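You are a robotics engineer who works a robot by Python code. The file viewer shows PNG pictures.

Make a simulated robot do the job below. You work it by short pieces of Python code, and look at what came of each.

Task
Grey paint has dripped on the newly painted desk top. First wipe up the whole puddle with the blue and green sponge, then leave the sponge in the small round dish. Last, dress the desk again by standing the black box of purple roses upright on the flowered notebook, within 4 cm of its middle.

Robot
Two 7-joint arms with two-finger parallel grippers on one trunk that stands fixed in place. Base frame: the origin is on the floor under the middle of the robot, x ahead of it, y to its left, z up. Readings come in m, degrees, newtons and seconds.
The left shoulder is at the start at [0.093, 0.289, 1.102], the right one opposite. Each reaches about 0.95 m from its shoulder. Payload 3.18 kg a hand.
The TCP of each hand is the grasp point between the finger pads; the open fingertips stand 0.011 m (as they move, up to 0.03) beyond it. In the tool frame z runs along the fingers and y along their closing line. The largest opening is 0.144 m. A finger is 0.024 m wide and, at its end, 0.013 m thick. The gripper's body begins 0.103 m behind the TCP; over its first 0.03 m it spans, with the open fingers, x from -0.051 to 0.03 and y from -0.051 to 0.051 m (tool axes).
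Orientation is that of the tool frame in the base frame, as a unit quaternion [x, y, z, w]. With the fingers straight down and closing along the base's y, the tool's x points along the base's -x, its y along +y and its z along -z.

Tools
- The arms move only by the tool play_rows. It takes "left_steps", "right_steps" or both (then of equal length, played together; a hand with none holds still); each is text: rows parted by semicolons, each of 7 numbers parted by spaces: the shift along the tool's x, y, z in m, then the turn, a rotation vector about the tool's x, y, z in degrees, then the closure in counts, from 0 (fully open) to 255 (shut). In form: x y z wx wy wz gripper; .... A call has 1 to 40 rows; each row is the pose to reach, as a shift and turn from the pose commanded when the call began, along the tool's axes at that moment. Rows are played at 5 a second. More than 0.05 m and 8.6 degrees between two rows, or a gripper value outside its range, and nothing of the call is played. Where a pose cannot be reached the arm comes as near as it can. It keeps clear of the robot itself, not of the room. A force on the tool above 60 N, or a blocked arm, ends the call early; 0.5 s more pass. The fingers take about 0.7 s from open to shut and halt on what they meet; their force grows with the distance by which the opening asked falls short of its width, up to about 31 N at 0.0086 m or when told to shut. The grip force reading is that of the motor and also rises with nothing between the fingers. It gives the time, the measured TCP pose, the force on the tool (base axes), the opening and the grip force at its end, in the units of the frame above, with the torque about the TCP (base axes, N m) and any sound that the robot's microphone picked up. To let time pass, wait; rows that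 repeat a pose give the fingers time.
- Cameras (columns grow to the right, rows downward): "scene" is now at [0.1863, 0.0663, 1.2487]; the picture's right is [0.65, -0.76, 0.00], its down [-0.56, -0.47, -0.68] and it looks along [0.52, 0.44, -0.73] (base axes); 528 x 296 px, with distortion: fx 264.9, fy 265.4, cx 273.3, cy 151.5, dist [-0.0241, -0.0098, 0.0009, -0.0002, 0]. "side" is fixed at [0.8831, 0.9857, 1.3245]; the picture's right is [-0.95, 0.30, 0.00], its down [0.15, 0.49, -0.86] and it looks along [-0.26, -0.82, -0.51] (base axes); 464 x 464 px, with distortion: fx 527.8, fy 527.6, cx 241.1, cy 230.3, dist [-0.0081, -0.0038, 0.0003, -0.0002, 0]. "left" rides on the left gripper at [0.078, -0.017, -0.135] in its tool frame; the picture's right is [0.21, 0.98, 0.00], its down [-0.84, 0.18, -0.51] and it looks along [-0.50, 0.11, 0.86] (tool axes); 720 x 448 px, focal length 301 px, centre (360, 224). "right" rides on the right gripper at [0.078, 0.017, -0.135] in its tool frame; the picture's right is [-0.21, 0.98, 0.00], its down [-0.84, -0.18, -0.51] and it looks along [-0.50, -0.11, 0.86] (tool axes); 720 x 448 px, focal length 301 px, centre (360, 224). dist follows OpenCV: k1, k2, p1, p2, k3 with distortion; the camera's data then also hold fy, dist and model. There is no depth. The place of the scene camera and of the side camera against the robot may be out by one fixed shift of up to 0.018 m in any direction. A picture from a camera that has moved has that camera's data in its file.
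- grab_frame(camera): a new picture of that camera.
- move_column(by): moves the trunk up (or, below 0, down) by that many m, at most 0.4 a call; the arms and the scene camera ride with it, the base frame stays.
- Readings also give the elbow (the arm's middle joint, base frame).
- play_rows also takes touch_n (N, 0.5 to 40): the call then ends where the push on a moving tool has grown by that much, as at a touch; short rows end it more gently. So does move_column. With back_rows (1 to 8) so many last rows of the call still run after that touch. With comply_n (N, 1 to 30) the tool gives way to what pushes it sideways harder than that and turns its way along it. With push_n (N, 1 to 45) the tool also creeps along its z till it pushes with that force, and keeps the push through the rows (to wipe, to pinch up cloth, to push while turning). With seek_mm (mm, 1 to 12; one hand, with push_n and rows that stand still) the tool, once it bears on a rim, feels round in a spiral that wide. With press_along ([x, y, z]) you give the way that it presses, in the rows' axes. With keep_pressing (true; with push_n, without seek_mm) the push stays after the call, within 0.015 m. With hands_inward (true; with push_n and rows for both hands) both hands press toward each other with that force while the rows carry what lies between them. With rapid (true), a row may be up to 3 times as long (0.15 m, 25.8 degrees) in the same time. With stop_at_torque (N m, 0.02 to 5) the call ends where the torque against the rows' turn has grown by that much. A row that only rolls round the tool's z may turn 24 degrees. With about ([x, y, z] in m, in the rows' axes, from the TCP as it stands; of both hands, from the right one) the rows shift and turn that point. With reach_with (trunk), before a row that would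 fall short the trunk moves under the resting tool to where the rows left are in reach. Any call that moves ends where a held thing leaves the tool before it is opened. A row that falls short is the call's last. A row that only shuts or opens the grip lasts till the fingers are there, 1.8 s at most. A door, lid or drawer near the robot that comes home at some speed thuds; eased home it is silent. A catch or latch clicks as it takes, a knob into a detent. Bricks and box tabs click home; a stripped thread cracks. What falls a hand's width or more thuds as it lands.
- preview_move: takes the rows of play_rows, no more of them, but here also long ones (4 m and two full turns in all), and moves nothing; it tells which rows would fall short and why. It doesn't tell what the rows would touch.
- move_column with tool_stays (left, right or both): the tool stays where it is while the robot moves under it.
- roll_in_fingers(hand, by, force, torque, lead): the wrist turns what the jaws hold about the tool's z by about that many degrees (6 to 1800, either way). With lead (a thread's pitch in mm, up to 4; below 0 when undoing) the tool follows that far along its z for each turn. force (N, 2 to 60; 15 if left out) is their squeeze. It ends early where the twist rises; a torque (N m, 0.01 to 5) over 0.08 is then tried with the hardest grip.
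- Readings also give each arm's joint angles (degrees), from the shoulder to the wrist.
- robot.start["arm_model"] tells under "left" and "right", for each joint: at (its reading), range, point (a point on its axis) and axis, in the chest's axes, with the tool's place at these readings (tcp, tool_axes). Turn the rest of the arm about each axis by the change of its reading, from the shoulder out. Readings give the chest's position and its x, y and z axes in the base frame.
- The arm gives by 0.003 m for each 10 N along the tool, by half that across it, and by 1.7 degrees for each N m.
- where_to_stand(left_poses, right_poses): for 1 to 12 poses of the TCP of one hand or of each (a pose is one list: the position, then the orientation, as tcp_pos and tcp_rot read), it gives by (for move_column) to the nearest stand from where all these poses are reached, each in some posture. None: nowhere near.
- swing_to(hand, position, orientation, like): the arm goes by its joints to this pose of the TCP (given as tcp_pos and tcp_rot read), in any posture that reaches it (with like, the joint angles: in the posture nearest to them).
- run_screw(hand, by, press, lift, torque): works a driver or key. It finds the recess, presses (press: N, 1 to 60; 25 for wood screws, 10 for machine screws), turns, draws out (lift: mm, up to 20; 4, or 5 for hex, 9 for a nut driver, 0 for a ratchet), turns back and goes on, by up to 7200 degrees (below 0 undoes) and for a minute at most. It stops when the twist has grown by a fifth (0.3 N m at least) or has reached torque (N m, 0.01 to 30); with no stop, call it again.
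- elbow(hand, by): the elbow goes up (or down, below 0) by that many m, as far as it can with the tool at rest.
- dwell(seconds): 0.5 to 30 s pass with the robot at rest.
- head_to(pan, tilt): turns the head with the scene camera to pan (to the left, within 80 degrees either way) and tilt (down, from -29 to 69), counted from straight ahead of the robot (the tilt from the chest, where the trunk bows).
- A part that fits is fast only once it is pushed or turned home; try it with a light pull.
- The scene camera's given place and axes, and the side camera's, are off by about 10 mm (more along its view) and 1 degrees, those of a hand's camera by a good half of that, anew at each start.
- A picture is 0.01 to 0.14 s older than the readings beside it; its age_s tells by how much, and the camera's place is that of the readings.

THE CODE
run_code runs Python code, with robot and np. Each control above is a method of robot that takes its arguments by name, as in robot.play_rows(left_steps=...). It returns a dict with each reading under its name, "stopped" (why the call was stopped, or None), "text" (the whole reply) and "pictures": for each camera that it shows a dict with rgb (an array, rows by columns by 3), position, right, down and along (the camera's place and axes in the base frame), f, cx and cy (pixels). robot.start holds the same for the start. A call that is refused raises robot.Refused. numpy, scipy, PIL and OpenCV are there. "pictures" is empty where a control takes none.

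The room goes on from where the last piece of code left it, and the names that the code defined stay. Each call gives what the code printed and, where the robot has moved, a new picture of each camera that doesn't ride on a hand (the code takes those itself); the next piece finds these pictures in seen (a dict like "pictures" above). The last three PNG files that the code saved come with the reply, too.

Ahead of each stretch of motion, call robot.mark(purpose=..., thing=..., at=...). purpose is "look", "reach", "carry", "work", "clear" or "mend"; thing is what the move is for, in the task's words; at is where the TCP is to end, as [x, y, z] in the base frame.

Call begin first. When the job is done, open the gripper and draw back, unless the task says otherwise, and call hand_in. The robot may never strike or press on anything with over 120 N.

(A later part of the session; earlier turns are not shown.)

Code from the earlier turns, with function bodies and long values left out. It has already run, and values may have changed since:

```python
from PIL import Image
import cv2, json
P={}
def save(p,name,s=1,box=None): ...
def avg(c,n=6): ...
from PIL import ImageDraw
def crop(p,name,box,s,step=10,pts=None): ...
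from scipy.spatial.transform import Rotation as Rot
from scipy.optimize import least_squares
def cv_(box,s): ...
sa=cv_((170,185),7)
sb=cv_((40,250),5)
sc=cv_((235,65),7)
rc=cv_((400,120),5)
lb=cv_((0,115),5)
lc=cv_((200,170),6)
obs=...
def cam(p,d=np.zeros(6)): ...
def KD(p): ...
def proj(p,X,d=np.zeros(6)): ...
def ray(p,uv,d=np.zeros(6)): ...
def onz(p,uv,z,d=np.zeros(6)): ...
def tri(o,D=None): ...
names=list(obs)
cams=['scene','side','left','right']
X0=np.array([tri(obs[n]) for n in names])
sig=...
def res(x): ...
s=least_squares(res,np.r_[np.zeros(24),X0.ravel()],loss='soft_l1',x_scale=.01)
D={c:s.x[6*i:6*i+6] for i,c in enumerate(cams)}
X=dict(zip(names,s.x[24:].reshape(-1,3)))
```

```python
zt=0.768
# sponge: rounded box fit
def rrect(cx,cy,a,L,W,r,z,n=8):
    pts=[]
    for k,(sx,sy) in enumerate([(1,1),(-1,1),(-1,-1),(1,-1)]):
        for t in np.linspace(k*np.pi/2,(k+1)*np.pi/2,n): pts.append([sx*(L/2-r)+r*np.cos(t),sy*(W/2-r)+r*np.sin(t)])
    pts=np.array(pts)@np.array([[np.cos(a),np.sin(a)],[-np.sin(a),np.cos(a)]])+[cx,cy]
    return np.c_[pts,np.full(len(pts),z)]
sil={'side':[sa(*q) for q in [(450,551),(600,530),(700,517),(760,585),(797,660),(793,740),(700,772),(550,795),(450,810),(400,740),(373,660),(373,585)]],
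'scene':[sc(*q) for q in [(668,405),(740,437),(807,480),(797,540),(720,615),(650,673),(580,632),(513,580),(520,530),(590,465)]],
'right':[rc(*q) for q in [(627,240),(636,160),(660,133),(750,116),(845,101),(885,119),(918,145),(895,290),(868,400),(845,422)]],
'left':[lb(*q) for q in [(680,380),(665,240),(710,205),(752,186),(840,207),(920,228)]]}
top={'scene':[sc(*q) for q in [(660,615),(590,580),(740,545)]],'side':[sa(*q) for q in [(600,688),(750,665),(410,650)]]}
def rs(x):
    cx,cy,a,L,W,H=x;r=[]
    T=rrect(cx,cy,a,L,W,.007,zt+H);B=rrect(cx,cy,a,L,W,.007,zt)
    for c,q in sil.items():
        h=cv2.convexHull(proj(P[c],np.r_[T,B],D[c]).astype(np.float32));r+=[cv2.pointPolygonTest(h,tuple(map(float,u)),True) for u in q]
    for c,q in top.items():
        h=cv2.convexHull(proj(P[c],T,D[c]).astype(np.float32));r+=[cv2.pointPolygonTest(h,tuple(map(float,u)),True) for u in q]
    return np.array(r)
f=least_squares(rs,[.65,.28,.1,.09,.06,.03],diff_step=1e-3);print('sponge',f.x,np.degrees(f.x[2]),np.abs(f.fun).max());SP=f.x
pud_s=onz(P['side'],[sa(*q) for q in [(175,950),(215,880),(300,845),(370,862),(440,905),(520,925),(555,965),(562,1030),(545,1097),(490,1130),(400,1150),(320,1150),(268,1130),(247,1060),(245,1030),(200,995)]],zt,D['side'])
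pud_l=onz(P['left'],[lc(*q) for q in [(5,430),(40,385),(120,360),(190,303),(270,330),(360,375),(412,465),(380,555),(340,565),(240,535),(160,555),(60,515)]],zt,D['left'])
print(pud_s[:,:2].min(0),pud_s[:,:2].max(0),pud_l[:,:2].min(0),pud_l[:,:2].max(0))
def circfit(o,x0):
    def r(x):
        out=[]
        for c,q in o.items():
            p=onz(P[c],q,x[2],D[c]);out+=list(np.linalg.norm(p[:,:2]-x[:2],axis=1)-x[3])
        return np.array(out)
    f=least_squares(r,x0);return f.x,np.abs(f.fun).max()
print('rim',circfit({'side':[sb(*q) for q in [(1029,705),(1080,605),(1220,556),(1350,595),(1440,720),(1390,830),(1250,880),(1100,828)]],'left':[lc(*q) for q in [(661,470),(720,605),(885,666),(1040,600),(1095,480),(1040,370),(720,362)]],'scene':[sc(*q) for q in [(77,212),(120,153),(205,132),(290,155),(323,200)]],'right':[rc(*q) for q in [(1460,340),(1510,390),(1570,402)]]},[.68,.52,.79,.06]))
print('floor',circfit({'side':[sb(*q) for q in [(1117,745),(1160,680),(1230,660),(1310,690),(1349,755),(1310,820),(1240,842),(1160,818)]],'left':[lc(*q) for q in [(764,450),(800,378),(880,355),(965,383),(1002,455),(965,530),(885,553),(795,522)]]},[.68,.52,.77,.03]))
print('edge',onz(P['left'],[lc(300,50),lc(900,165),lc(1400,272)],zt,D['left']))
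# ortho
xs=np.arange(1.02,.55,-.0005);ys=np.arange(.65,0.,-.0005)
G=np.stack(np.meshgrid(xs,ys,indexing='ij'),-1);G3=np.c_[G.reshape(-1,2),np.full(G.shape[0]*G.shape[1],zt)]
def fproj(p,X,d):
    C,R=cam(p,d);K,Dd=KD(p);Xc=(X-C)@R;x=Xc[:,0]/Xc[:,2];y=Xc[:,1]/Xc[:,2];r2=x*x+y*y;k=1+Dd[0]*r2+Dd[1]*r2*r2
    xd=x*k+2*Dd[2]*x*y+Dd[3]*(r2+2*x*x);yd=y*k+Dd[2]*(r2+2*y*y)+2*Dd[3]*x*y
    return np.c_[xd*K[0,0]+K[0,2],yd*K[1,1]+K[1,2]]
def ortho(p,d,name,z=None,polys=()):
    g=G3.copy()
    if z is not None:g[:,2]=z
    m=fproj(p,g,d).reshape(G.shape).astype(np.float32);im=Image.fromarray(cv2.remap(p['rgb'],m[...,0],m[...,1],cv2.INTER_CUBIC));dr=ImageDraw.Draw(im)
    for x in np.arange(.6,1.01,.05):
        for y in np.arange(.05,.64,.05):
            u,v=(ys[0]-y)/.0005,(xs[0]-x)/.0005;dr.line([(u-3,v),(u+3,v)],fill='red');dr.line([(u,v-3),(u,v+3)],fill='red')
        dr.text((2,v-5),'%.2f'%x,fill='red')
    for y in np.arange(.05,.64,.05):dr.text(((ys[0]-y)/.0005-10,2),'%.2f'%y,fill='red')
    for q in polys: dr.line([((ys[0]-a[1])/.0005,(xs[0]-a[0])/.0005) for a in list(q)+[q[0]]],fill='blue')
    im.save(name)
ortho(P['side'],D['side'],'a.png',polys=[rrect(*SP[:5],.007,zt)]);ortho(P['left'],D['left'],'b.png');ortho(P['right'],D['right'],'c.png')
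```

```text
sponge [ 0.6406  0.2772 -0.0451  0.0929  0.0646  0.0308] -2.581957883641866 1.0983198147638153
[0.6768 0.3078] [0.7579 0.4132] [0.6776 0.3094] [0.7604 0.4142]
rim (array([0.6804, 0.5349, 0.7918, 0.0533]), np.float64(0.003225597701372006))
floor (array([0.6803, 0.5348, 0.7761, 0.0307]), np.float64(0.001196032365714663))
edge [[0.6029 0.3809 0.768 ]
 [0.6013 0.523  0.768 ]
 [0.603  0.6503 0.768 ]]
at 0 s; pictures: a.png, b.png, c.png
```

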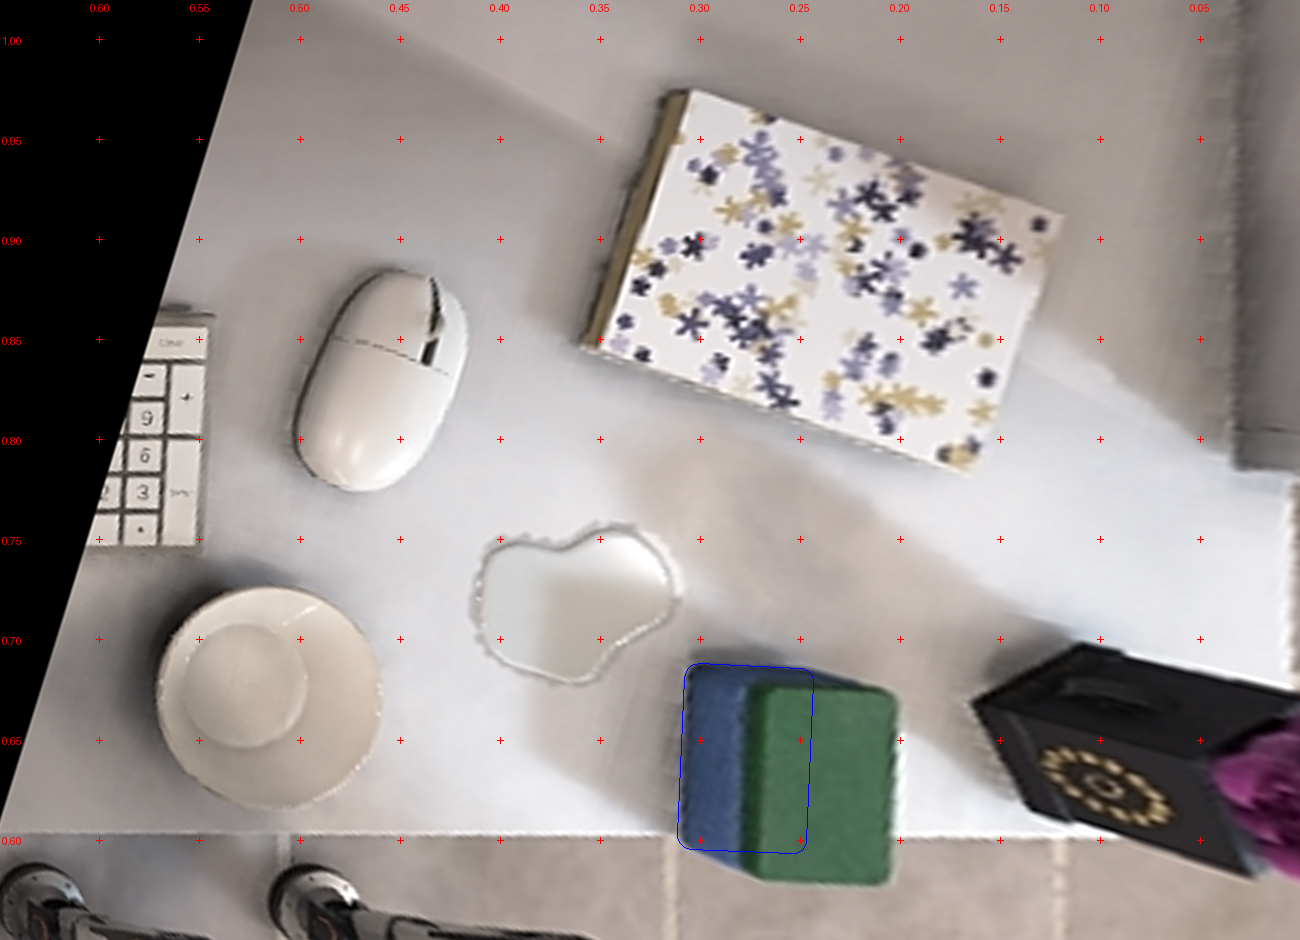

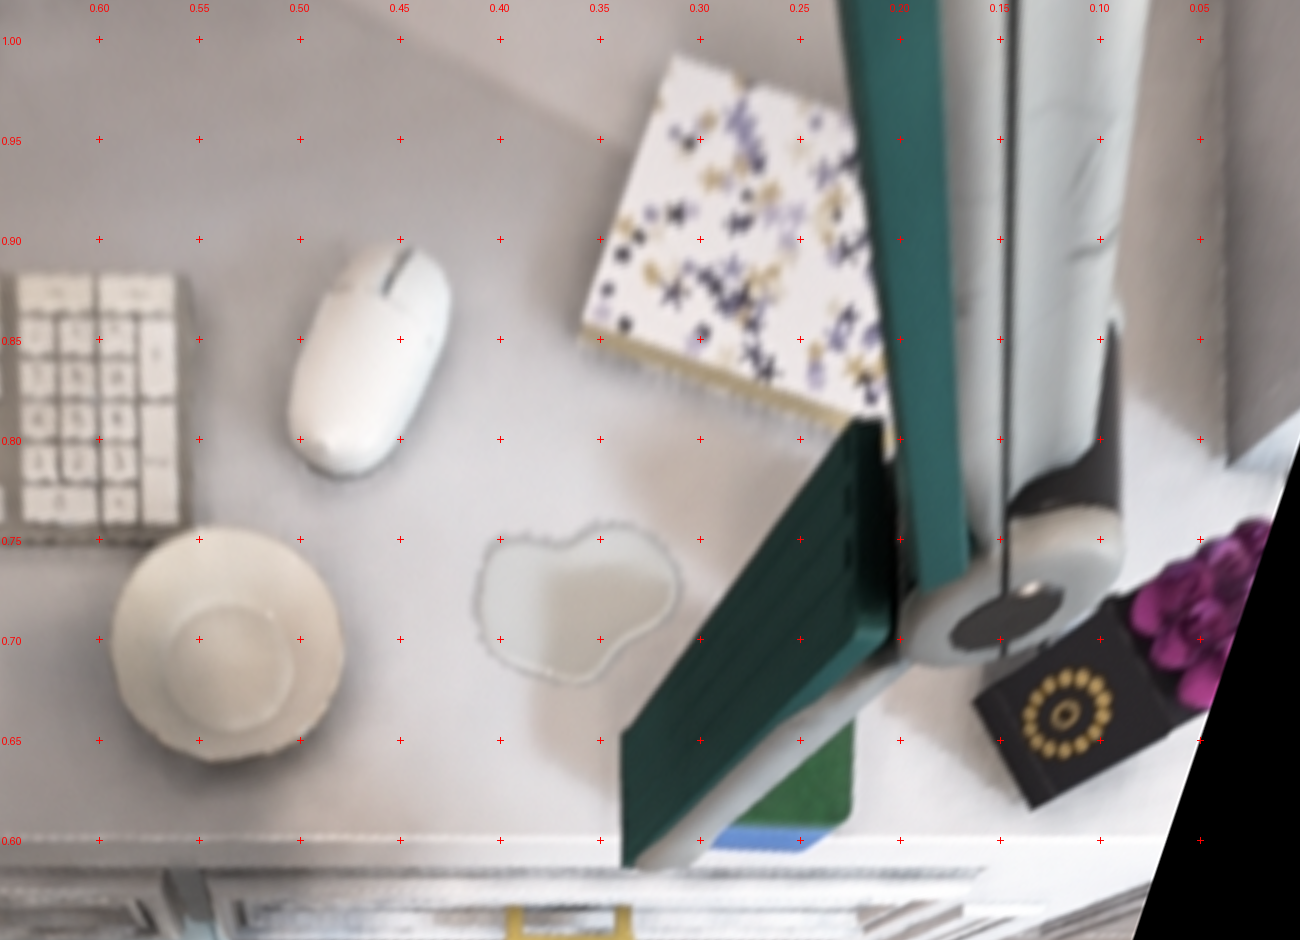

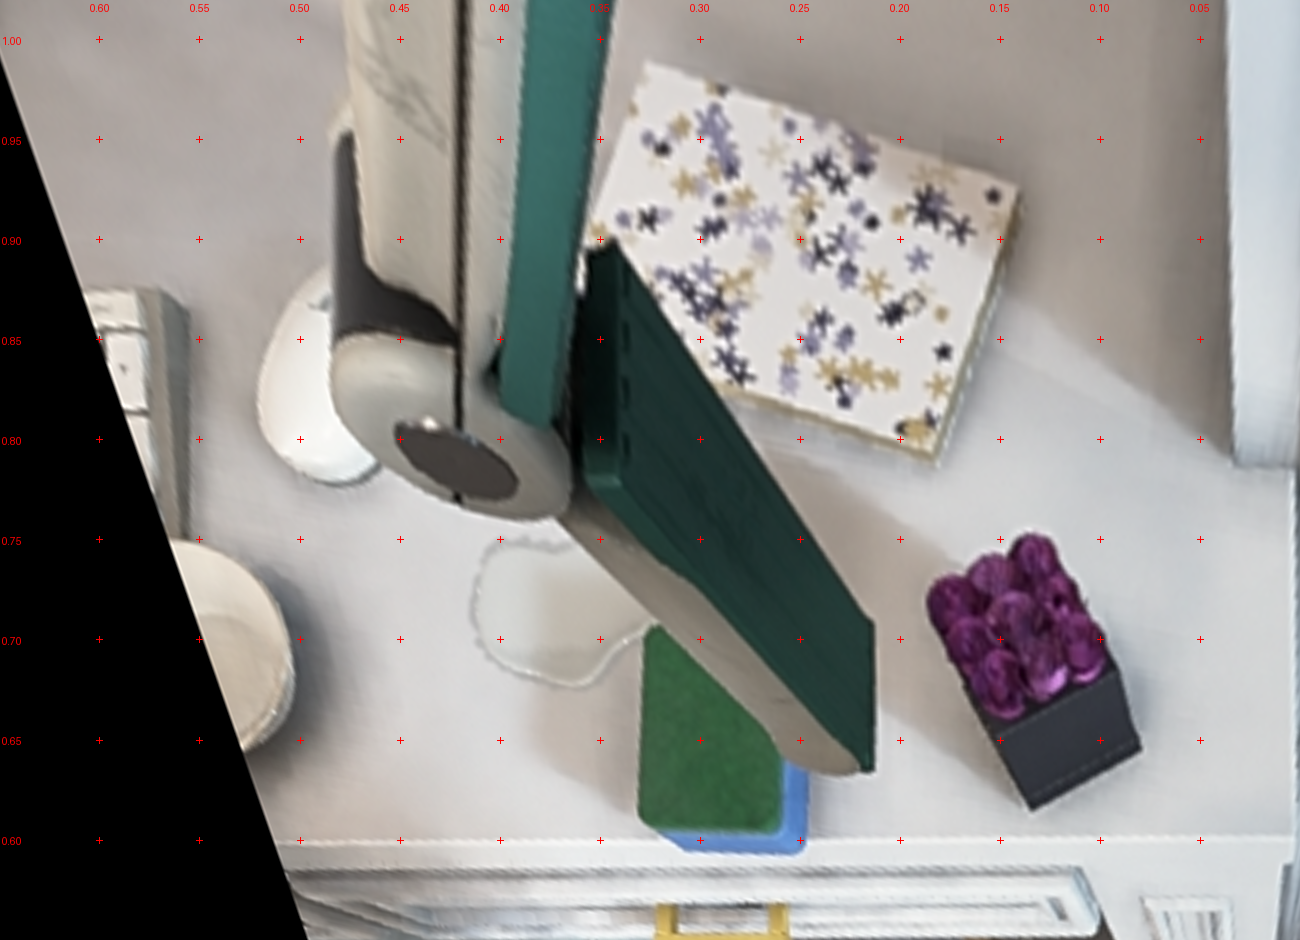

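```python
R0=Rot.from_quat([0,1,0,0])
def ori(yaw,pitch=0):  # pitch>0: fingers point outward
    return Rot.from_euler('z',yaw,degrees=True)*Rot.from_euler('y',-pitch,degrees=True)*R0
S=dict(robot.start)
def pose(): return np.array(S['left_tcp_pos']),Rot.from_quat(S['left_tcp_rot'])
def rows(seq,base=None):
    p0,r0=base or pose();out=[]
    for p,r,g in seq:
        d=r0.inv().apply(np.array(p)-p0);w=(r0.inv()*r).as_rotvec(degrees=True)
        out.append(' '.join('%.5f'%v for v in d)+' '+' '.join('%.3f'%v for v in w)+' %d'%round(g))
    return '; '.join(out)
def ease(n):
    t=np.arange(1,n+1)/n;return 0.3*t+0.7*(3*t**2-2*t**3)
def bez(ctrl,r0,r1,g0,g1,n,rot_span=(0,1)):
    from math import comb
    ctrl=np.array(ctrl,float);m=len(ctrl)-1;t=np.linspace(0,1,400)
    c=sum(comb(m,i)*((1-t)**(m-i)*t**i)[:,None]*ctrl[i] for i in range(m+1));L=np.r_[0,np.cumsum(np.linalg.norm(np.diff(c,axis=0),axis=1))];L/=L[-1]
    dv=(r1*r0.inv()).as_rotvec();out=[]
    for e in ease(n):
        k=np.clip((e-rot_span[0])/(rot_span[1]-rot_span[0]),0,1)
        out.append((np.array([np.interp(e,L,c[:,j]) for j in range(3)]),Rot.from_rotvec(dv*k)*r0,g0+(g1-g0)*k))
    return out
def play(seq,base=None,**k):
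    r=robot.play_rows(left_steps=rows(seq,base),**k);S.update(r);print('\n'.join(l for l in r['text'].split('\n') if not l.startswith('right_')));return r
def PP(p,r): return list(map(float,p))+list(map(float,r.as_quat()))
for nm,ps in dict(wipe=[PP([.64,.277,.805],ori(-2.6)),PP([.735,.30,.805],ori(0)),PP([.735,.41,.805],ori(0)),PP([.68,.535,.83],ori(0))],
   boxv=[PP([.657,.122,.83],ori(29))],boxv2=[PP([.657,.122,.83],ori(-61))],nbv=[PP([.879,.25,.84],ori(0))],nb15=[PP([.879,.25,.84],ori(0,15))],nb30=[PP([.879,.25,.84],ori(-15,30))],nb40=[PP([.879,.25,.84],ori(-19,40))],b30=[PP([.657,.122,.82],ori(-61,30))]).items():
    print(nm,robot.where_to_stand(left_poses=ps)['text'])
p,r=pose()
seq=bez([p,[.60,.33,1.0],[.6406,.2772,.95],[.6406,.2772,.875]],r,ori(-2.6),0,75,11)
print(robot.preview_move(left_steps=rows(seq+[([.6406,.2772,.805],ori(-2.6),75),([.735,.29,.805],ori(0),75),([.735,.41,.805],ori(0),75),([.68,.535,.84],ori(0),75)]))['text'])
```

```text
wipe by: -0.1
boxv by: -0.1
boxv2 by: -0.1
nbv by: None
nb15 by: -0.1
nb30 by: -0.1
nb40 by: -0.1
b30 by: 0.0
every row is in reach
at 0 s; pictures: scene, side
```

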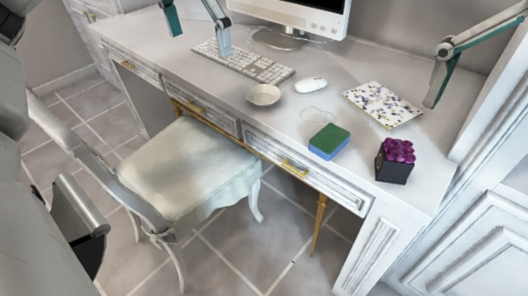

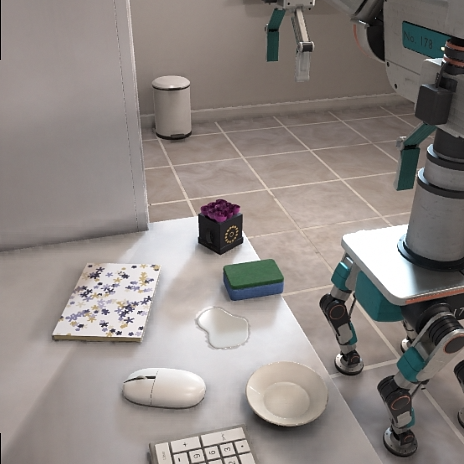

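```python
for yaw,pit in [(-19,20),(-19,30),(-19,40)]:
    print(yaw,pit,robot.preview_move(left_steps=rows([([.68,.535,.93],ori(0),75),([.657,.14,.93],ori(-61,pit),75),([.657,.122,.82],ori(-61,pit),75),([.657,.122,.88],ori(-61,pit),75),([.879,.25,.88],ori(yaw,pit),75),([.879,.25,.83],ori(yaw,pit),75)]))['text'])
# chair back top estimate
for c,uv in [('scene',(30,95)),('scene',(160,225))]:
    for z in [.6,.75,.9]:print(z,onz(P[c],[uv],z,D[c]))
# monitor lower right corner
print(tri(dict(scene=(1028/3,118/3),right=(1318/2,712/2)),D))
```

```text
-19 20 left hand would fall short: row 6 (row 6: the arm is stretched; short by 0.01 m and 0.0 degrees; the last pose is in reach with the trunk moved by -0.1 m; with reach_with the robot looks for a place from which the rows are in reach)
-19 30 every row is in reach
-19 40 every row is in reach
0.6 [[0.2171 1.5475 0.6   ]]
0.75 [[0.2122 1.2056 0.75  ]]
0.9 [[0.2073 0.8637 0.9   ]]
0.6 [[0.2502 0.533  0.6   ]]
0.75 [[0.2377 0.4256 0.75  ]]
0.9 [[0.2251 0.3182 0.9   ]]
[1.0262 0.4771 0.854 ]
at 0 s; pictures: scene, side
```

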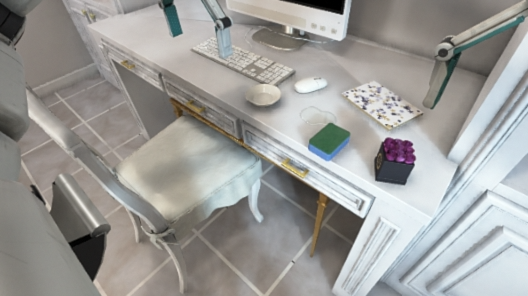

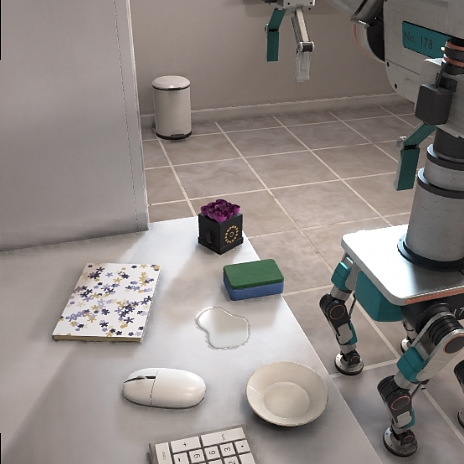

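```python
robot.mark(purpose='reach',thing='blue and green sponge',at=[.6406,.2772,.805])
r=play(seq)
L1=avg('left',2);print({k:v for k,v in L1.items() if k!='rgb'})
pts=np.r_[rrect(*SP[:5],.007,zt+SP[5]),rrect(*SP[:5],.007,zt),pud_s,[X[n] for n in names]]
crop(L1,'a.png',(0,0,720,448),2,step=50,pts=proj(L1,pts,D['left']))
```

```text
t: 2.6
left_tcp_pos: [0.6399, 0.2761, 0.8784]
left_tcp_rot: [0.025, 1.0, 0.0, 0.0]
left_ft_force: [0.2, -0.6, 0.0]
left_moment: [0.02, -0.04, -0.03]
left_opening: 0.1032
left_grip_force: 0.0
left_joint angles: [97.7, 40.1, -79.6, 87.8, 127.7, -120.8, 85.7]
left_elbow: [0.3918, 0.4986, 1.0875]
left joints allow a turn about the tool's z of: [280.0, -120.0]
trunk travel left (down, up): [-0.186, 0.184]
chest position: [0.0727, 0.0002, 1.108]
chest axes: [[0.9784, -0.0001, -0.2065], [0.0001, 1.0, 0.0], [0.2065, 0.0, 0.9784]]
head pan, tilt: [40.4, 46.8]
{'position': array([0.5627, 0.2625, 1.0119]), 'right': array([-0.1614,  0.9868,  0.0015]), 'down': array([0.851 , 0.1385, 0.5066]), 'along': array([ 0.4997,  0.0831, -0.8622]), 'f': 300.9, 'cx': 360.0, 'cy': 224.0, 'age_s': 0.046}
at 3 s; pictures: scene, side, a.png
```

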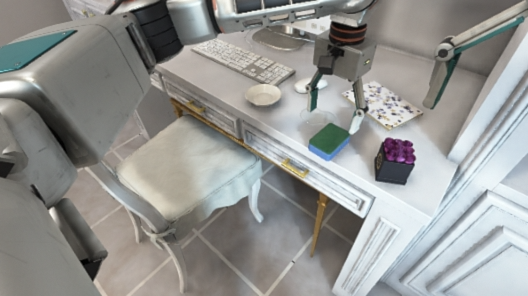

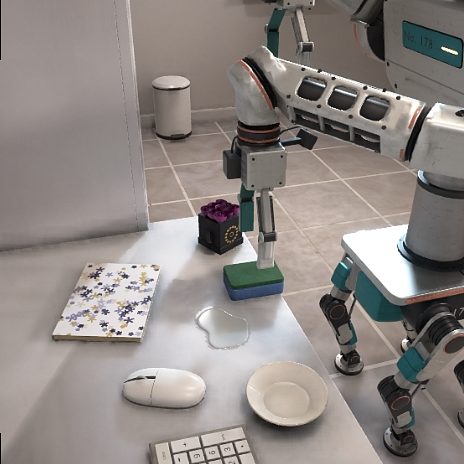

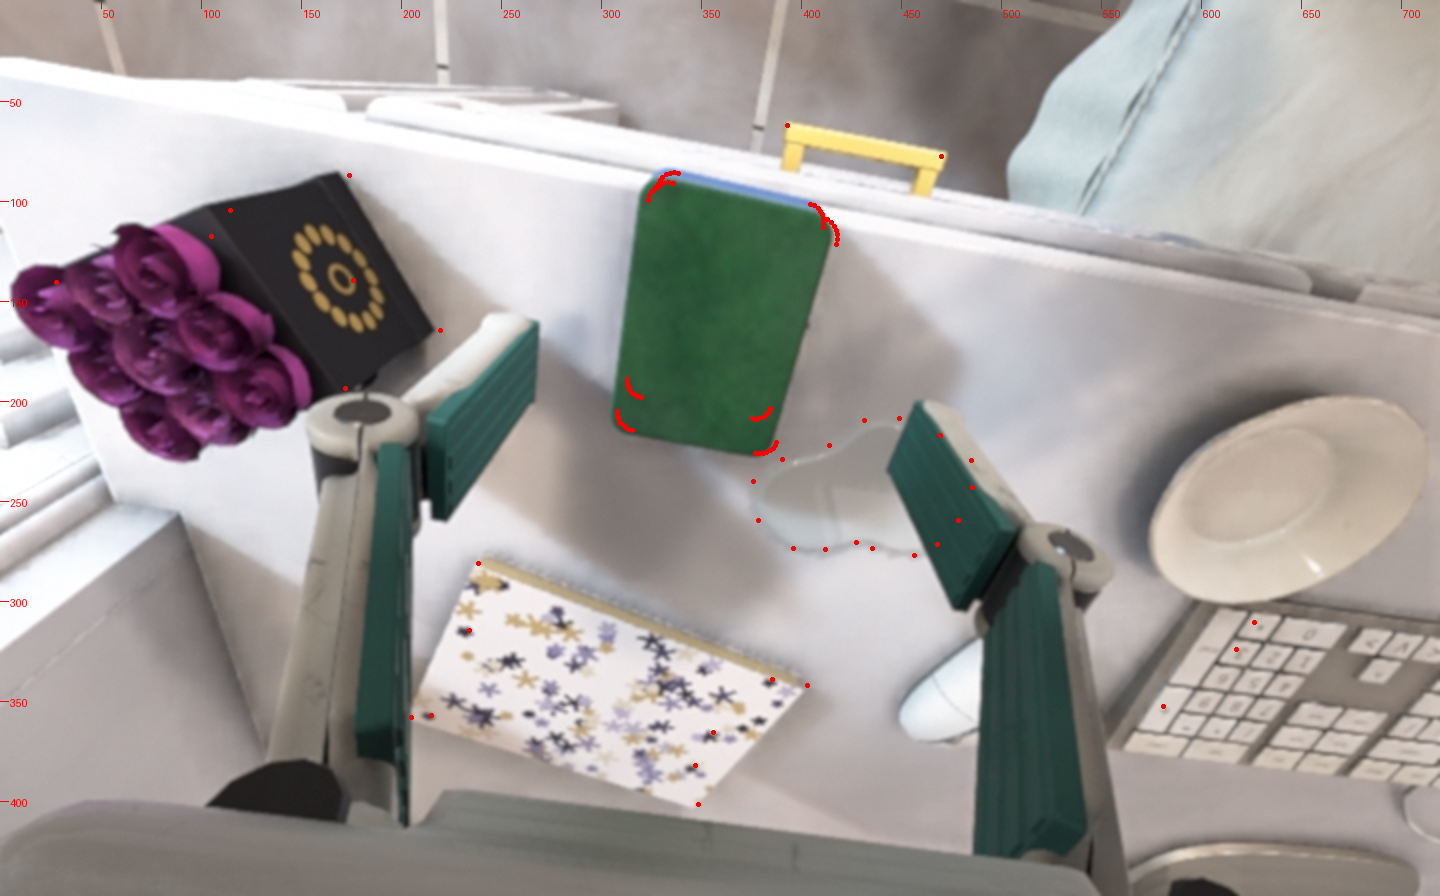

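```python
P['L1']=L1;h=lambda X,Y:(X/2-.5,Y/2-.5)
for n,uv in dict(N1=(476,566),N2=(806,689),N3=(696,808),B1=(338,173),B2=(434,331),T1=(211,205),logo=(341,279),F1=(711,735),F2=(692,768),F3=(427,716),F4=(465,632),F5=(770,682),H1=(788,125),H2=(946,154)).items(): obs[n]['L1']=h(*uv)
obs['K.']['L1']=h(1257,627);obs['K+']['L1']=h(1165,711)
obs['T1'].pop('left')
tips=[(0.1441,[lb(1096,227),lb(1101,444),h(1003,438),h(966,508)]),(0.1032,[h(539,321),h(535,398),h(917,401),h(887,469)])]
p1,r1=pose()
LT=dict(position=np.array([.078,-.017,-.135]),right=r1.inv().apply(L1['right']),down=r1.inv().apply(L1['down']),along=r1.inv().apply(L1['along']),f=300.9,cx=360,cy=224)
print(r1.inv().apply(L1['position']-p1),LT)
def res(x):
    D={c:x[6*i:6*i+6] for i,c in enumerate(cams)};D['L1']=D['left']+x[24:30];w,z1,z2=x[30:33];X=x[33:].reshape(-1,3);r=[]
    for n,Xn in zip(names,X):
        for c,uv in obs[n].items(): r+=list((proj(P[c],Xn,D[c])[0]-uv)/.6)
    for c in cams:r+=list(D[c]/sig[c])
    r+=list(x[24:30]/([.0007]*3+[.002]*3))
    for (o,uv),z in zip(tips,(z1,z2)):
        r+=list((proj(LT,np.array([[w,-o/2,z],[-w,-o/2,z],[w,o/2,z],[-w,o/2,z]]),D['left'])-uv).ravel()/1.5)
    r+=[(z1-.011)/.001,(w-.012)/.001]
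    for k in ['NF','B','T']:
        zs=[X[names.index(n),2] for n in names if n[0] in k];r+=list((np.array(zs)-np.mean(zs))/.001)
    return np.array(r)
s=least_squares(res,np.r_[np.zeros(30),.012,.011,.02,np.array([X[n] for n in names]).ravel()],loss='soft_l1',x_scale=.01)
D={c:s.x[6*i:6*i+6] for i,c in enumerate(cams)};D['L1']=D['left']+s.x[24:30];X=dict(zip(names,s.x[33:].reshape(-1,3)));print(s.x[24:33],s.fun[-33:-15])
for c in cams:print(c,D[c][:3],np.degrees(D[c][3:]))
for n in names:print(n,X[n],[round(float(np.linalg.norm(proj(P[c],X[n],D[c])[0]-uv)),1) for c,uv in obs[n].items()])
zt=np.mean([X[n][2] for n in ['B1','B2','B3']])
sil['L1']=[h(*q) for q in [(640,200),(625,320),(612,415),(690,446),(755,456),(800,350),(830,245),(740,187)]]
f=least_squares(rs,SP,diff_step=1e-3);print('sponge',zt,f.x,np.degrees(f.x[2]),np.abs(f.fun).max());SP=f.x
```

```text
[ 0.0764 -0.0174 -0.1335] {'position': array([ 0.078, -0.017, -0.135]), 'right': array([ 0.2105,  0.9775, -0.0015]), 'down': array([-0.843 ,  0.1809, -0.5066]), 'along': array([-0.4949,  0.108 ,  0.8622]), 'f': 300.9, 'cx': 360, 'cy': 224}
[ 0.0002  0.0002  0.0002 -0.0008  0.001  -0.0012  0.0116  0.0108  0.0239] [ 0.0162  0.1357 -0.1483 -0.2209  0.0722 -0.2685  0.1295 -0.1679  0.3931  0.1918 -0.1258  0.797  -0.4121 -0.3243 -0.1834  0.0254 -0.1856 -0.4299]
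scene [ 0.0095 -0.0061  0.0076] [ 0.0146 -0.8395  0.5659]
side [-0.0077 -0.0013  0.013 ] [ 0.2292  0.219  -0.1829]
left [-0.0003  0.0023  0.0105] [ 0.1512 -0.2237 -0.4373]
right [-0.005  -0.0031 -0.0008] [-0.0256 -0.1909  0.1454]
N1 [0.7868 0.1766 0.7781] [0.2, 0.5, 1.0, 0.4]
N2 [0.8484 0.3585 0.7777] [0.3, 0.2, 0.2, 0.1]
N3 [0.9757 0.3142 0.7788] [0.2, 0.3, 0.1, 0.1, 0.3]
N4 [0.914  0.1325 0.7785] [0.1, 0.2, 0.2]
B1 [0.6168 0.1304 0.7669] [0.3, 0.3, 0.1, 0.4, 0.5]
B2 [0.6717 0.1601 0.7668] [0.4, 0.1, 0.2]
B3 [0.6477 0.0753 0.7667] [0.2, 0.1]
T1 [0.618  0.1323 0.8329] [0.4, 0.6, 0.7, 0.4]
T2 [0.6683 0.1564 0.8333] [0.7, 0.8]
T3 [0.6473 0.0785 0.833 ] [0.1, 0.1]
logo [0.6446 0.1444 0.7991] [0.3, 0.4, 0.2, 0.3]
F1 [0.899  0.312  0.7782] [0.2, 0.8, 0.2, 0.4]
F2 [0.9337 0.3058 0.7783] [0.0, 0.4, 0.1, 0.3]
F3 [0.9093 0.1447 0.7787] [0.2, 0.0, 0.5, 0.1]
F4 [0.8344 0.1697 0.7784] [0.1, 0.2, 0.3, 0.0]
F5 [0.8458 0.3373 0.778 ] [0.1, 0.2, 0.1, 0.2]
K+ [0.8261 0.5631 0.7815] [0.2, 0.2, 0.1]
K3 [0.7794 0.5818 0.7776] [0.0, 0.0]
K. [0.7609 0.5818 0.7756] [0.1, 0.4, 0.2]
H1 [0.576  0.2946 0.684 ] [0.5, 0.4, 0.4, 0.5]
H2 [0.5757 0.3719 0.683 ] [0.2, 0.2, 0.3, 0.3]
sponge 0.7668144920691783 [ 0.6434  0.2725 -0.0373  0.0931  0.0639  0.0303] -2.1384612195688666 1.188518979947046
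at 3 s; pictures: none, as the robot has not moved
```

```python
CMD=(np.array([.6406,.2772,.875]),ori(-2.6))
g=np.array([.6434,.273,.807])
seq=bez([CMD[0],g+[0,0,.04],g],CMD[1],ori(-2.2),75,85,5)
seq+=[(g,ori(-2.2),85),(g,ori(-2.2),168)]
robot.mark(purpose='reach',thing='blue and green sponge',at=list(g))
r=play(seq,CMD);CMD=(g,ori(-2.2))
L2=avg('left',2);crop(L2,'a.png',(0,0,720,448),2,step=50)
crop(avg('side',2),'b.png',(170,185,350,365),6)
```

```text
t: 4.8
left_tcp_pos: [0.6441, 0.2722, 0.8071]
left_tcp_rot: [0.02, 1.0, 0.001, 0.0]
left_ft_force: [-0.4, 0.7, 0.4]
left_mean force: [-0.02, 0.22, 0.31]
left_moment: [-0.02, 0.01, 0.0]
left_opening: 0.0509
left_grip_force: 6.3
left_joint angles: [90.0, 39.1, -79.1, 86.6, 118.0, -113.6, 81.5]
left_elbow: [0.3888, 0.4926, 1.0457]
left joints allow a turn about the tool's z of: [270.0, -100.0]
trunk travel left (down, up): [-0.186, 0.184]
chest position: [0.0724, 0.0002, 1.1081]
chest axes: [[0.9786, 0.0, -0.206], [0.0, 1.0, 0.0], [0.206, 0.0, 0.9786]]
head pan, tilt: [40.4, 46.8]
at 5 s; pictures: scene, side, a.png, b.png
```

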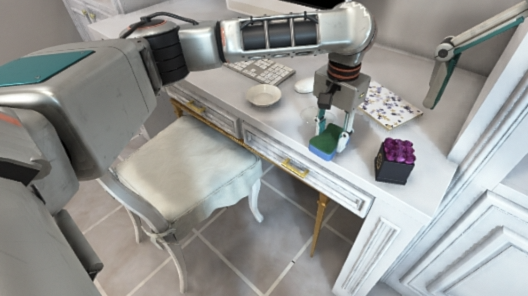

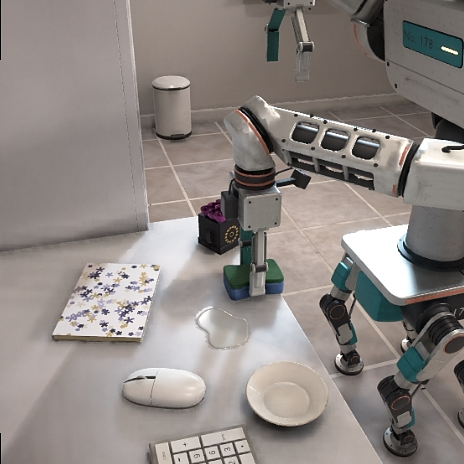

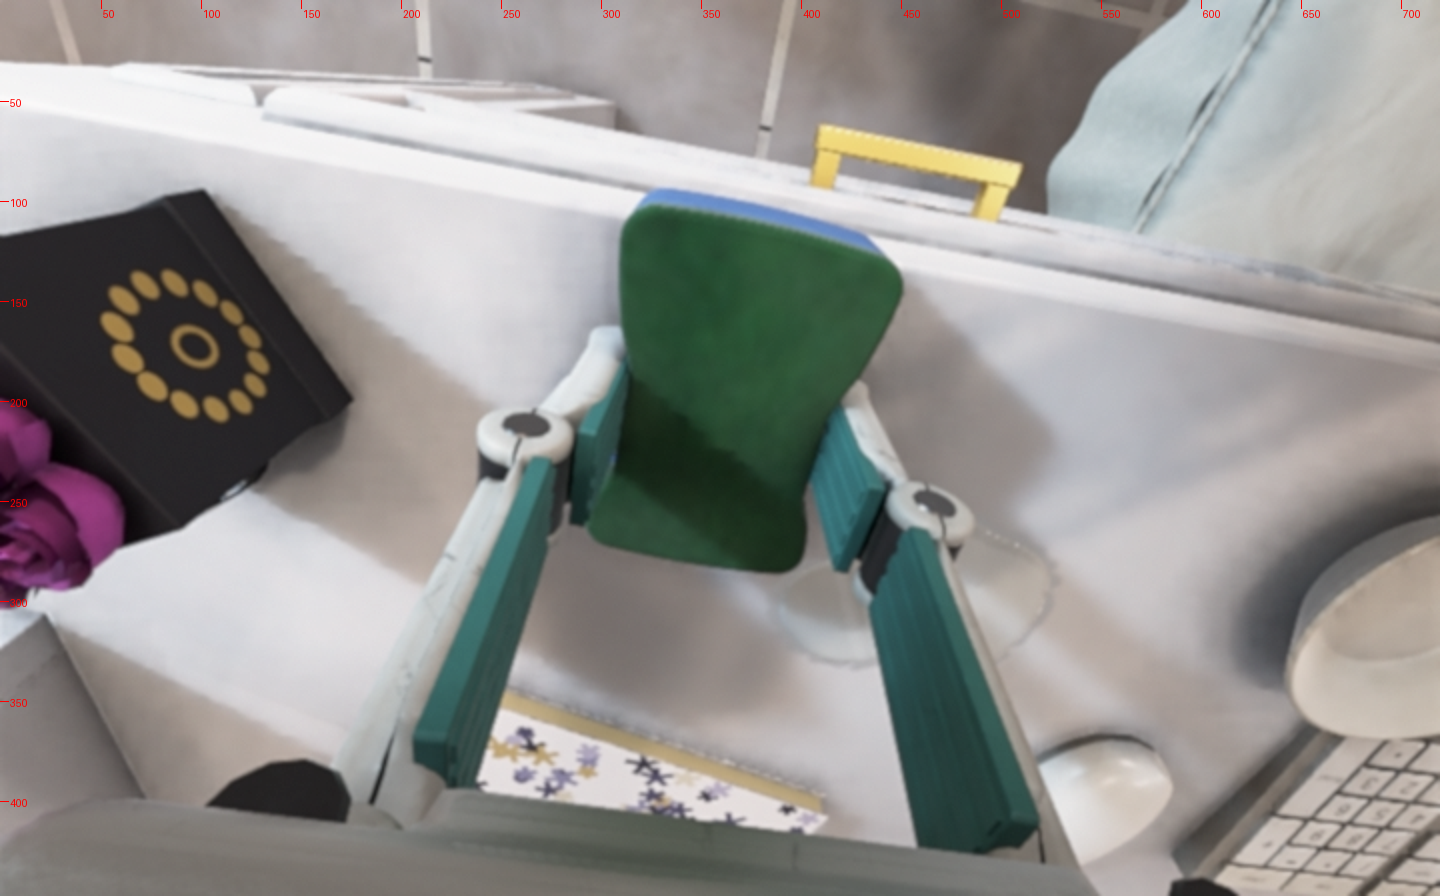

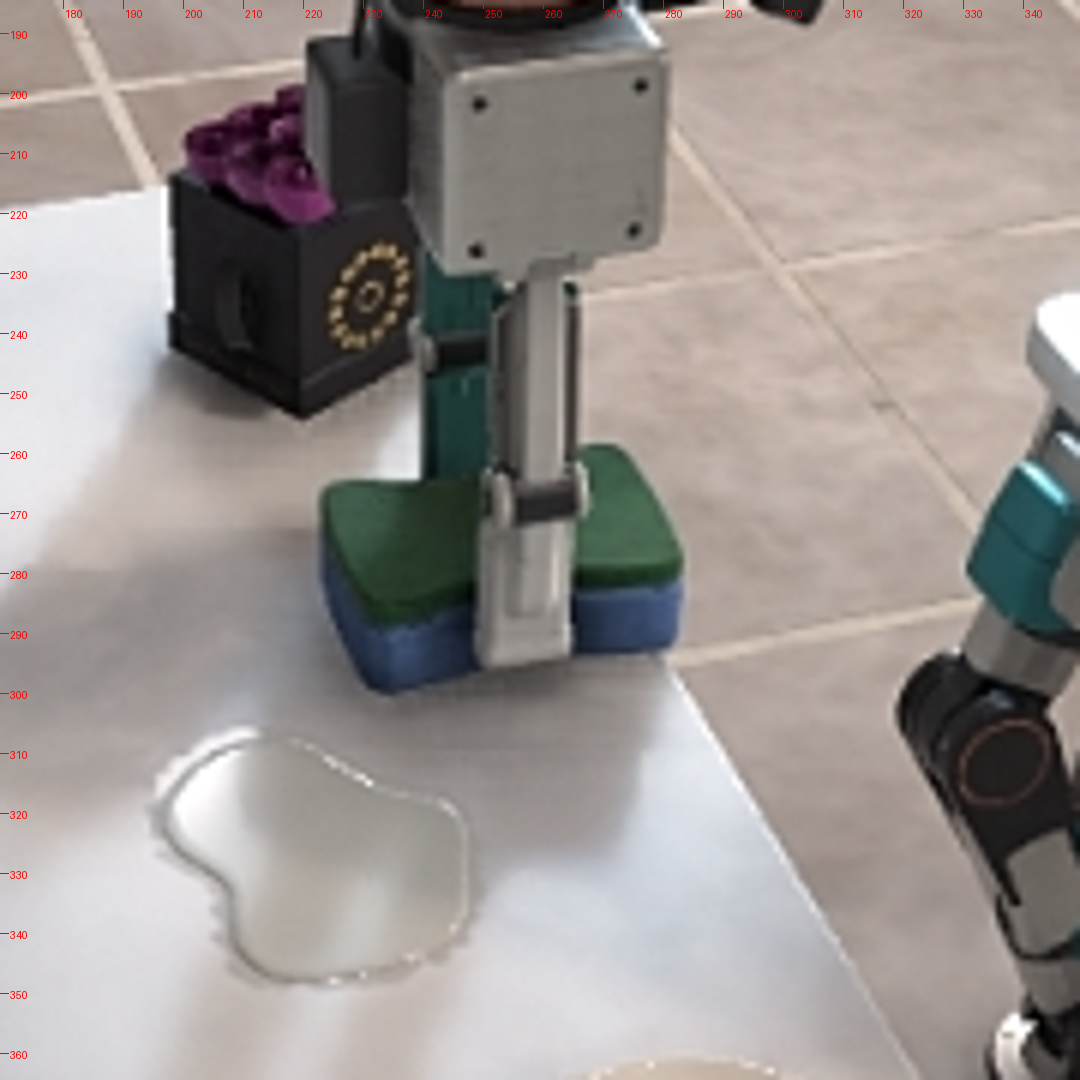

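```python
pud_s=onz(P['side'],[sa(*q) for q in [(175,950),(215,880),(300,845),(370,862),(440,905),(520,925),(555,965),(562,1030),(545,1097),(490,1130),(400,1150),(320,1150),(268,1130),(247,1060),(245,1030),(200,995)]],zt,D['side'])
pud_l=onz(P['left'],[lc(*q) for q in [(5,430),(40,385),(120,360),(190,303),(270,330),(360,375),(412,465),(380,555),(340,565),(240,535),(160,555),(60,515)]],zt,D['left'])
print(pud_s[:,:2].min(0),pud_s[:,:2].max(0),pud_l[:,:2].min(0),pud_l[:,:2].max(0))
xc=(pud_s[:,0].min()+pud_s[:,0].max()+pud_l[:,0].min()+pud_l[:,0].max())/4
w0=np.array([xc,.266,.8055]);print(w0)
robot.mark(purpose='carry',thing='blue and green sponge',at=list(w0))
seq=bez([g,g+[0,0,.025],w0+[0,0,.028],w0],CMD[1],ori(0),176,176,8)
r=play(seq,CMD);CMD=(w0,ori(0))
L3=avg('left',2);crop(L3,'a.png',(0,0,720,448),2,step=50,pts=proj(L3,pud_s,D['left']))
crop(avg('side',2),'b.png',(140,200,320,380),6)
```

```text
[0.6797 0.3037] [0.7607 0.4091] [0.6795 0.3051] [0.762  0.4096]
[0.7205 0.266  0.8055]
t: 7.0
left_tcp_pos: [0.7207, 0.2643, 0.8061]
left_tcp_rot: [-0.001, 1.0, 0.002, 0.0]
left_ft_force: [-0.8, 0.5, 1.9]
left_moment: [0.01, -0.01, -0.03]
left_opening: 0.0461
left_grip_force: 7.6
left_joint angles: [91.6, 27.2, -77.5, 62.8, 115.4, -113.4, 71.6]
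left_elbow: [0.4261, 0.4292, 1.0473]
left joints allow a turn about the tool's z of: [250.0, -110.0]
trunk travel left (down, up): [-0.186, 0.184]
chest position: [0.0736, -0.0014, 1.107]
chest axes: [[0.9786, 0.0, -0.2058], [0.0, 1.0, 0.0], [0.2058, -0.0001, 0.9786]]
head pan, tilt: [40.4, 46.8]
at 7 s; pictures: scene, side, a.png, b.png
```

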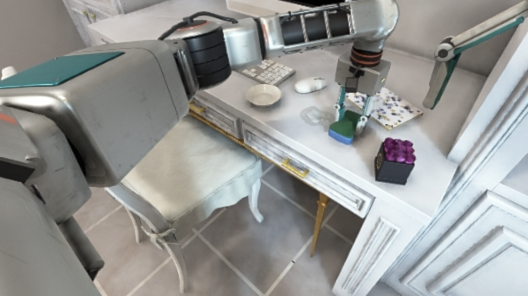

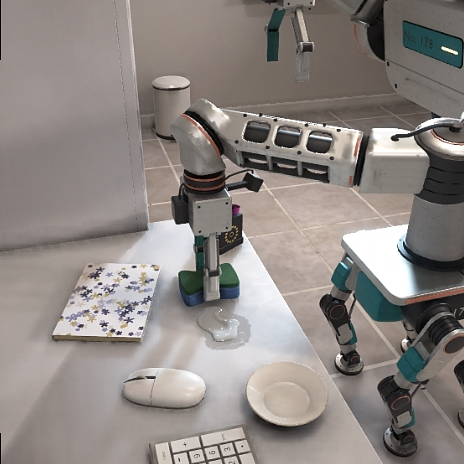

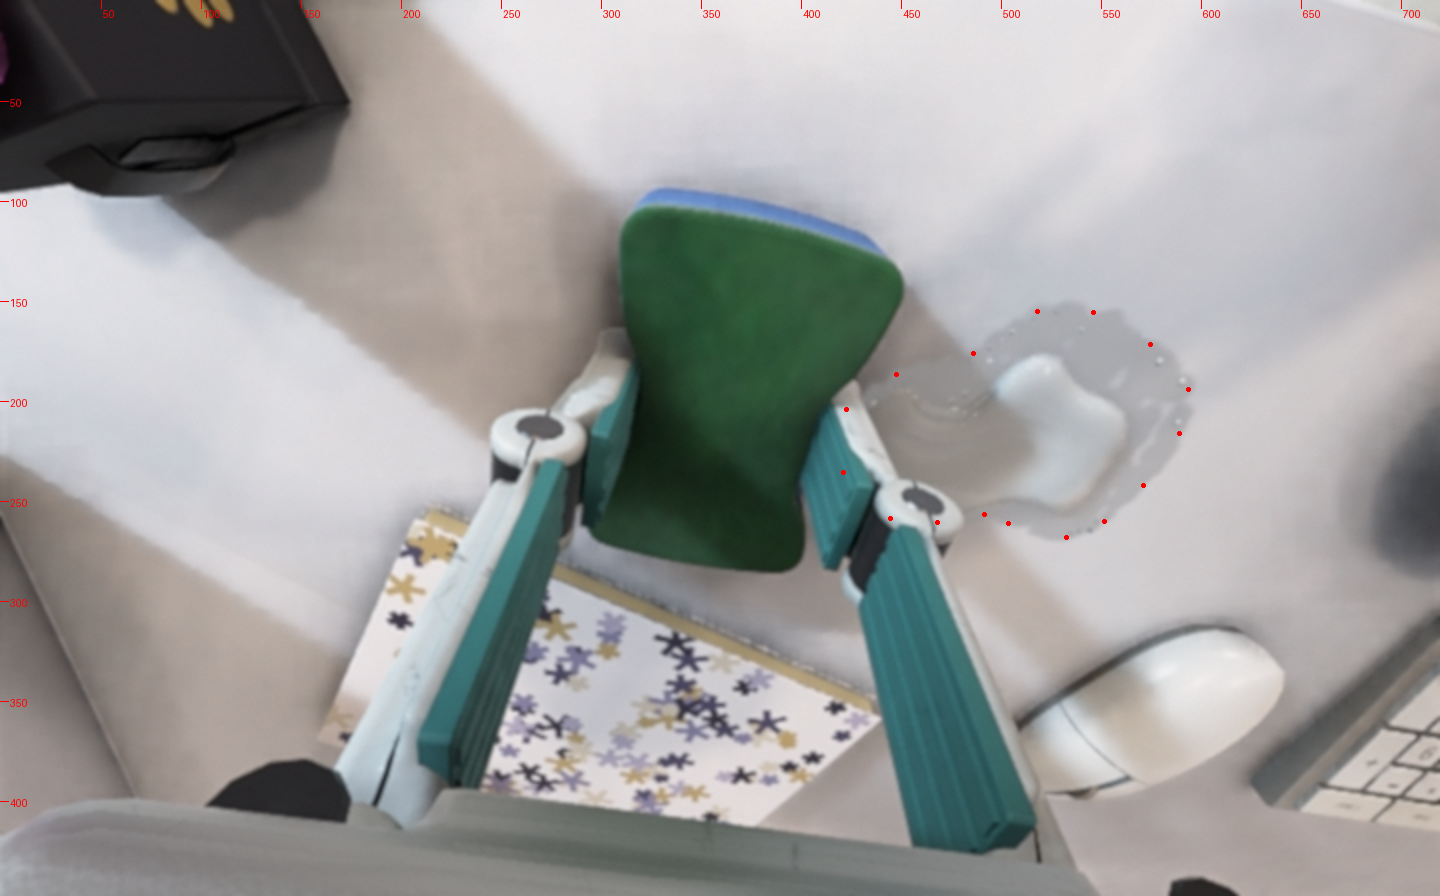

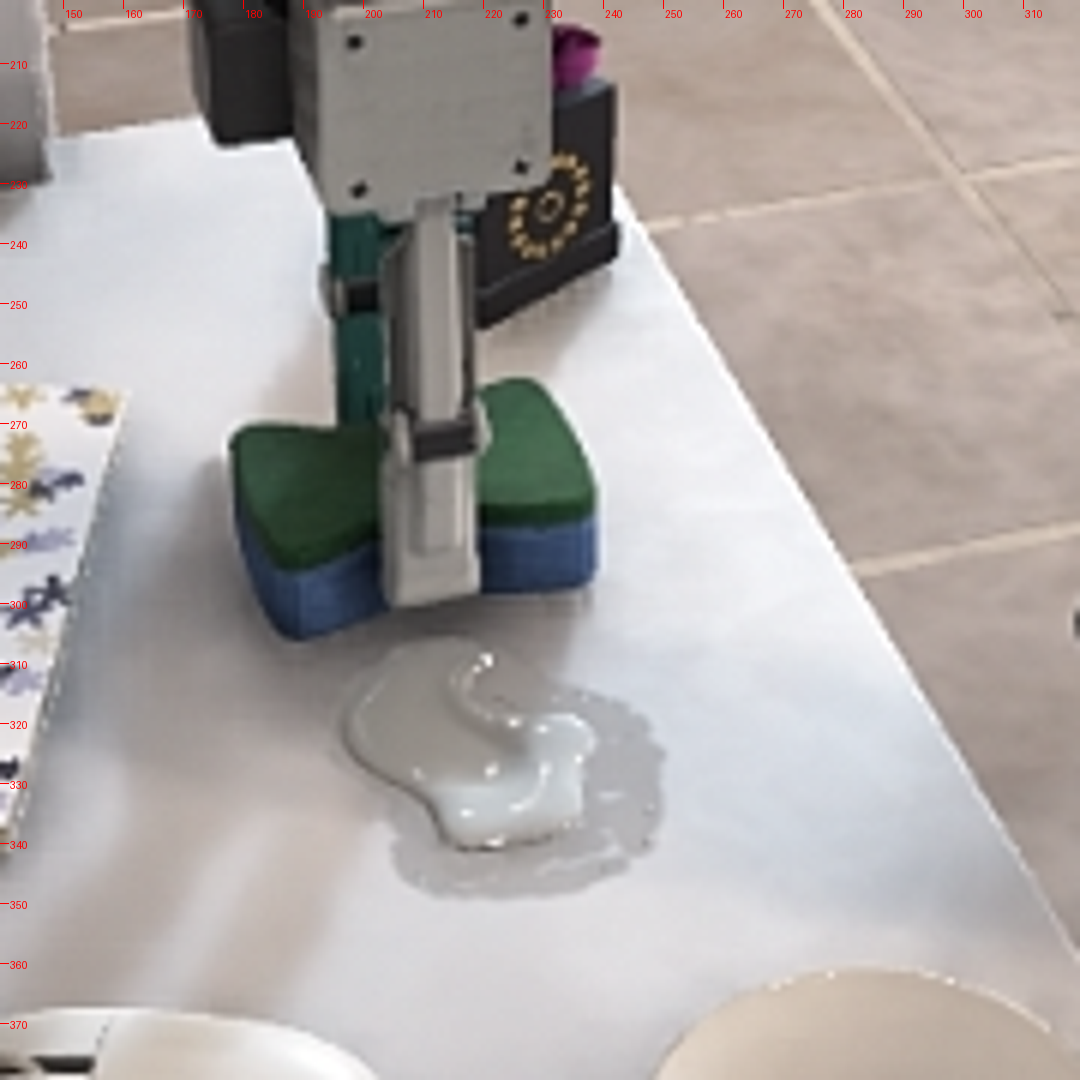

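```python
w1=np.array([xc,.412,.8055])
robot.mark(purpose='work',thing='puddle of grey paint',at=list(w1))
seq=bez([w0,w1],ori(0),ori(0),176,176,18)
r=play(seq,CMD,push_n=4)
L4=avg('left',2);crop(L4,'a.png',(0,0,720,448),2,step=50,pts=proj(L4,pud_s,D['left']))
crop(avg('side',2),'b.png',(140,230,320,410),6)
```

```text
t: 11.6
left_tcp_pos: [0.7206, 0.4086, 0.8051]
left_tcp_rot: [-0.001, 1.0, -0.002, 0.001]
left_ft_force: [-0.7, -3.2, 4.5]
left_moment: [-0.13, 0.03, -0.02]
left_opening: 0.0461
left_grip_force: 6.8
left_joint angles: [89.5, 38.2, -73.1, 58.8, 114.3, -113.1, 56.1]
left_elbow: [0.3909, 0.4866, 1.0443]
left joints allow a turn about the tool's z of: [230.0, -120.0]
trunk travel left (down, up): [-0.186, 0.184]
chest position: [0.0735, -0.0017, 1.1069]
chest axes: [[0.9786, 0.0001, -0.2059], [0.0, 1.0, 0.0004], [0.2059, -0.0004, 0.9786]]
head pan, tilt: [40.4, 46.8]
at 12 s; pictures: scene, side, a.png, b.png
```

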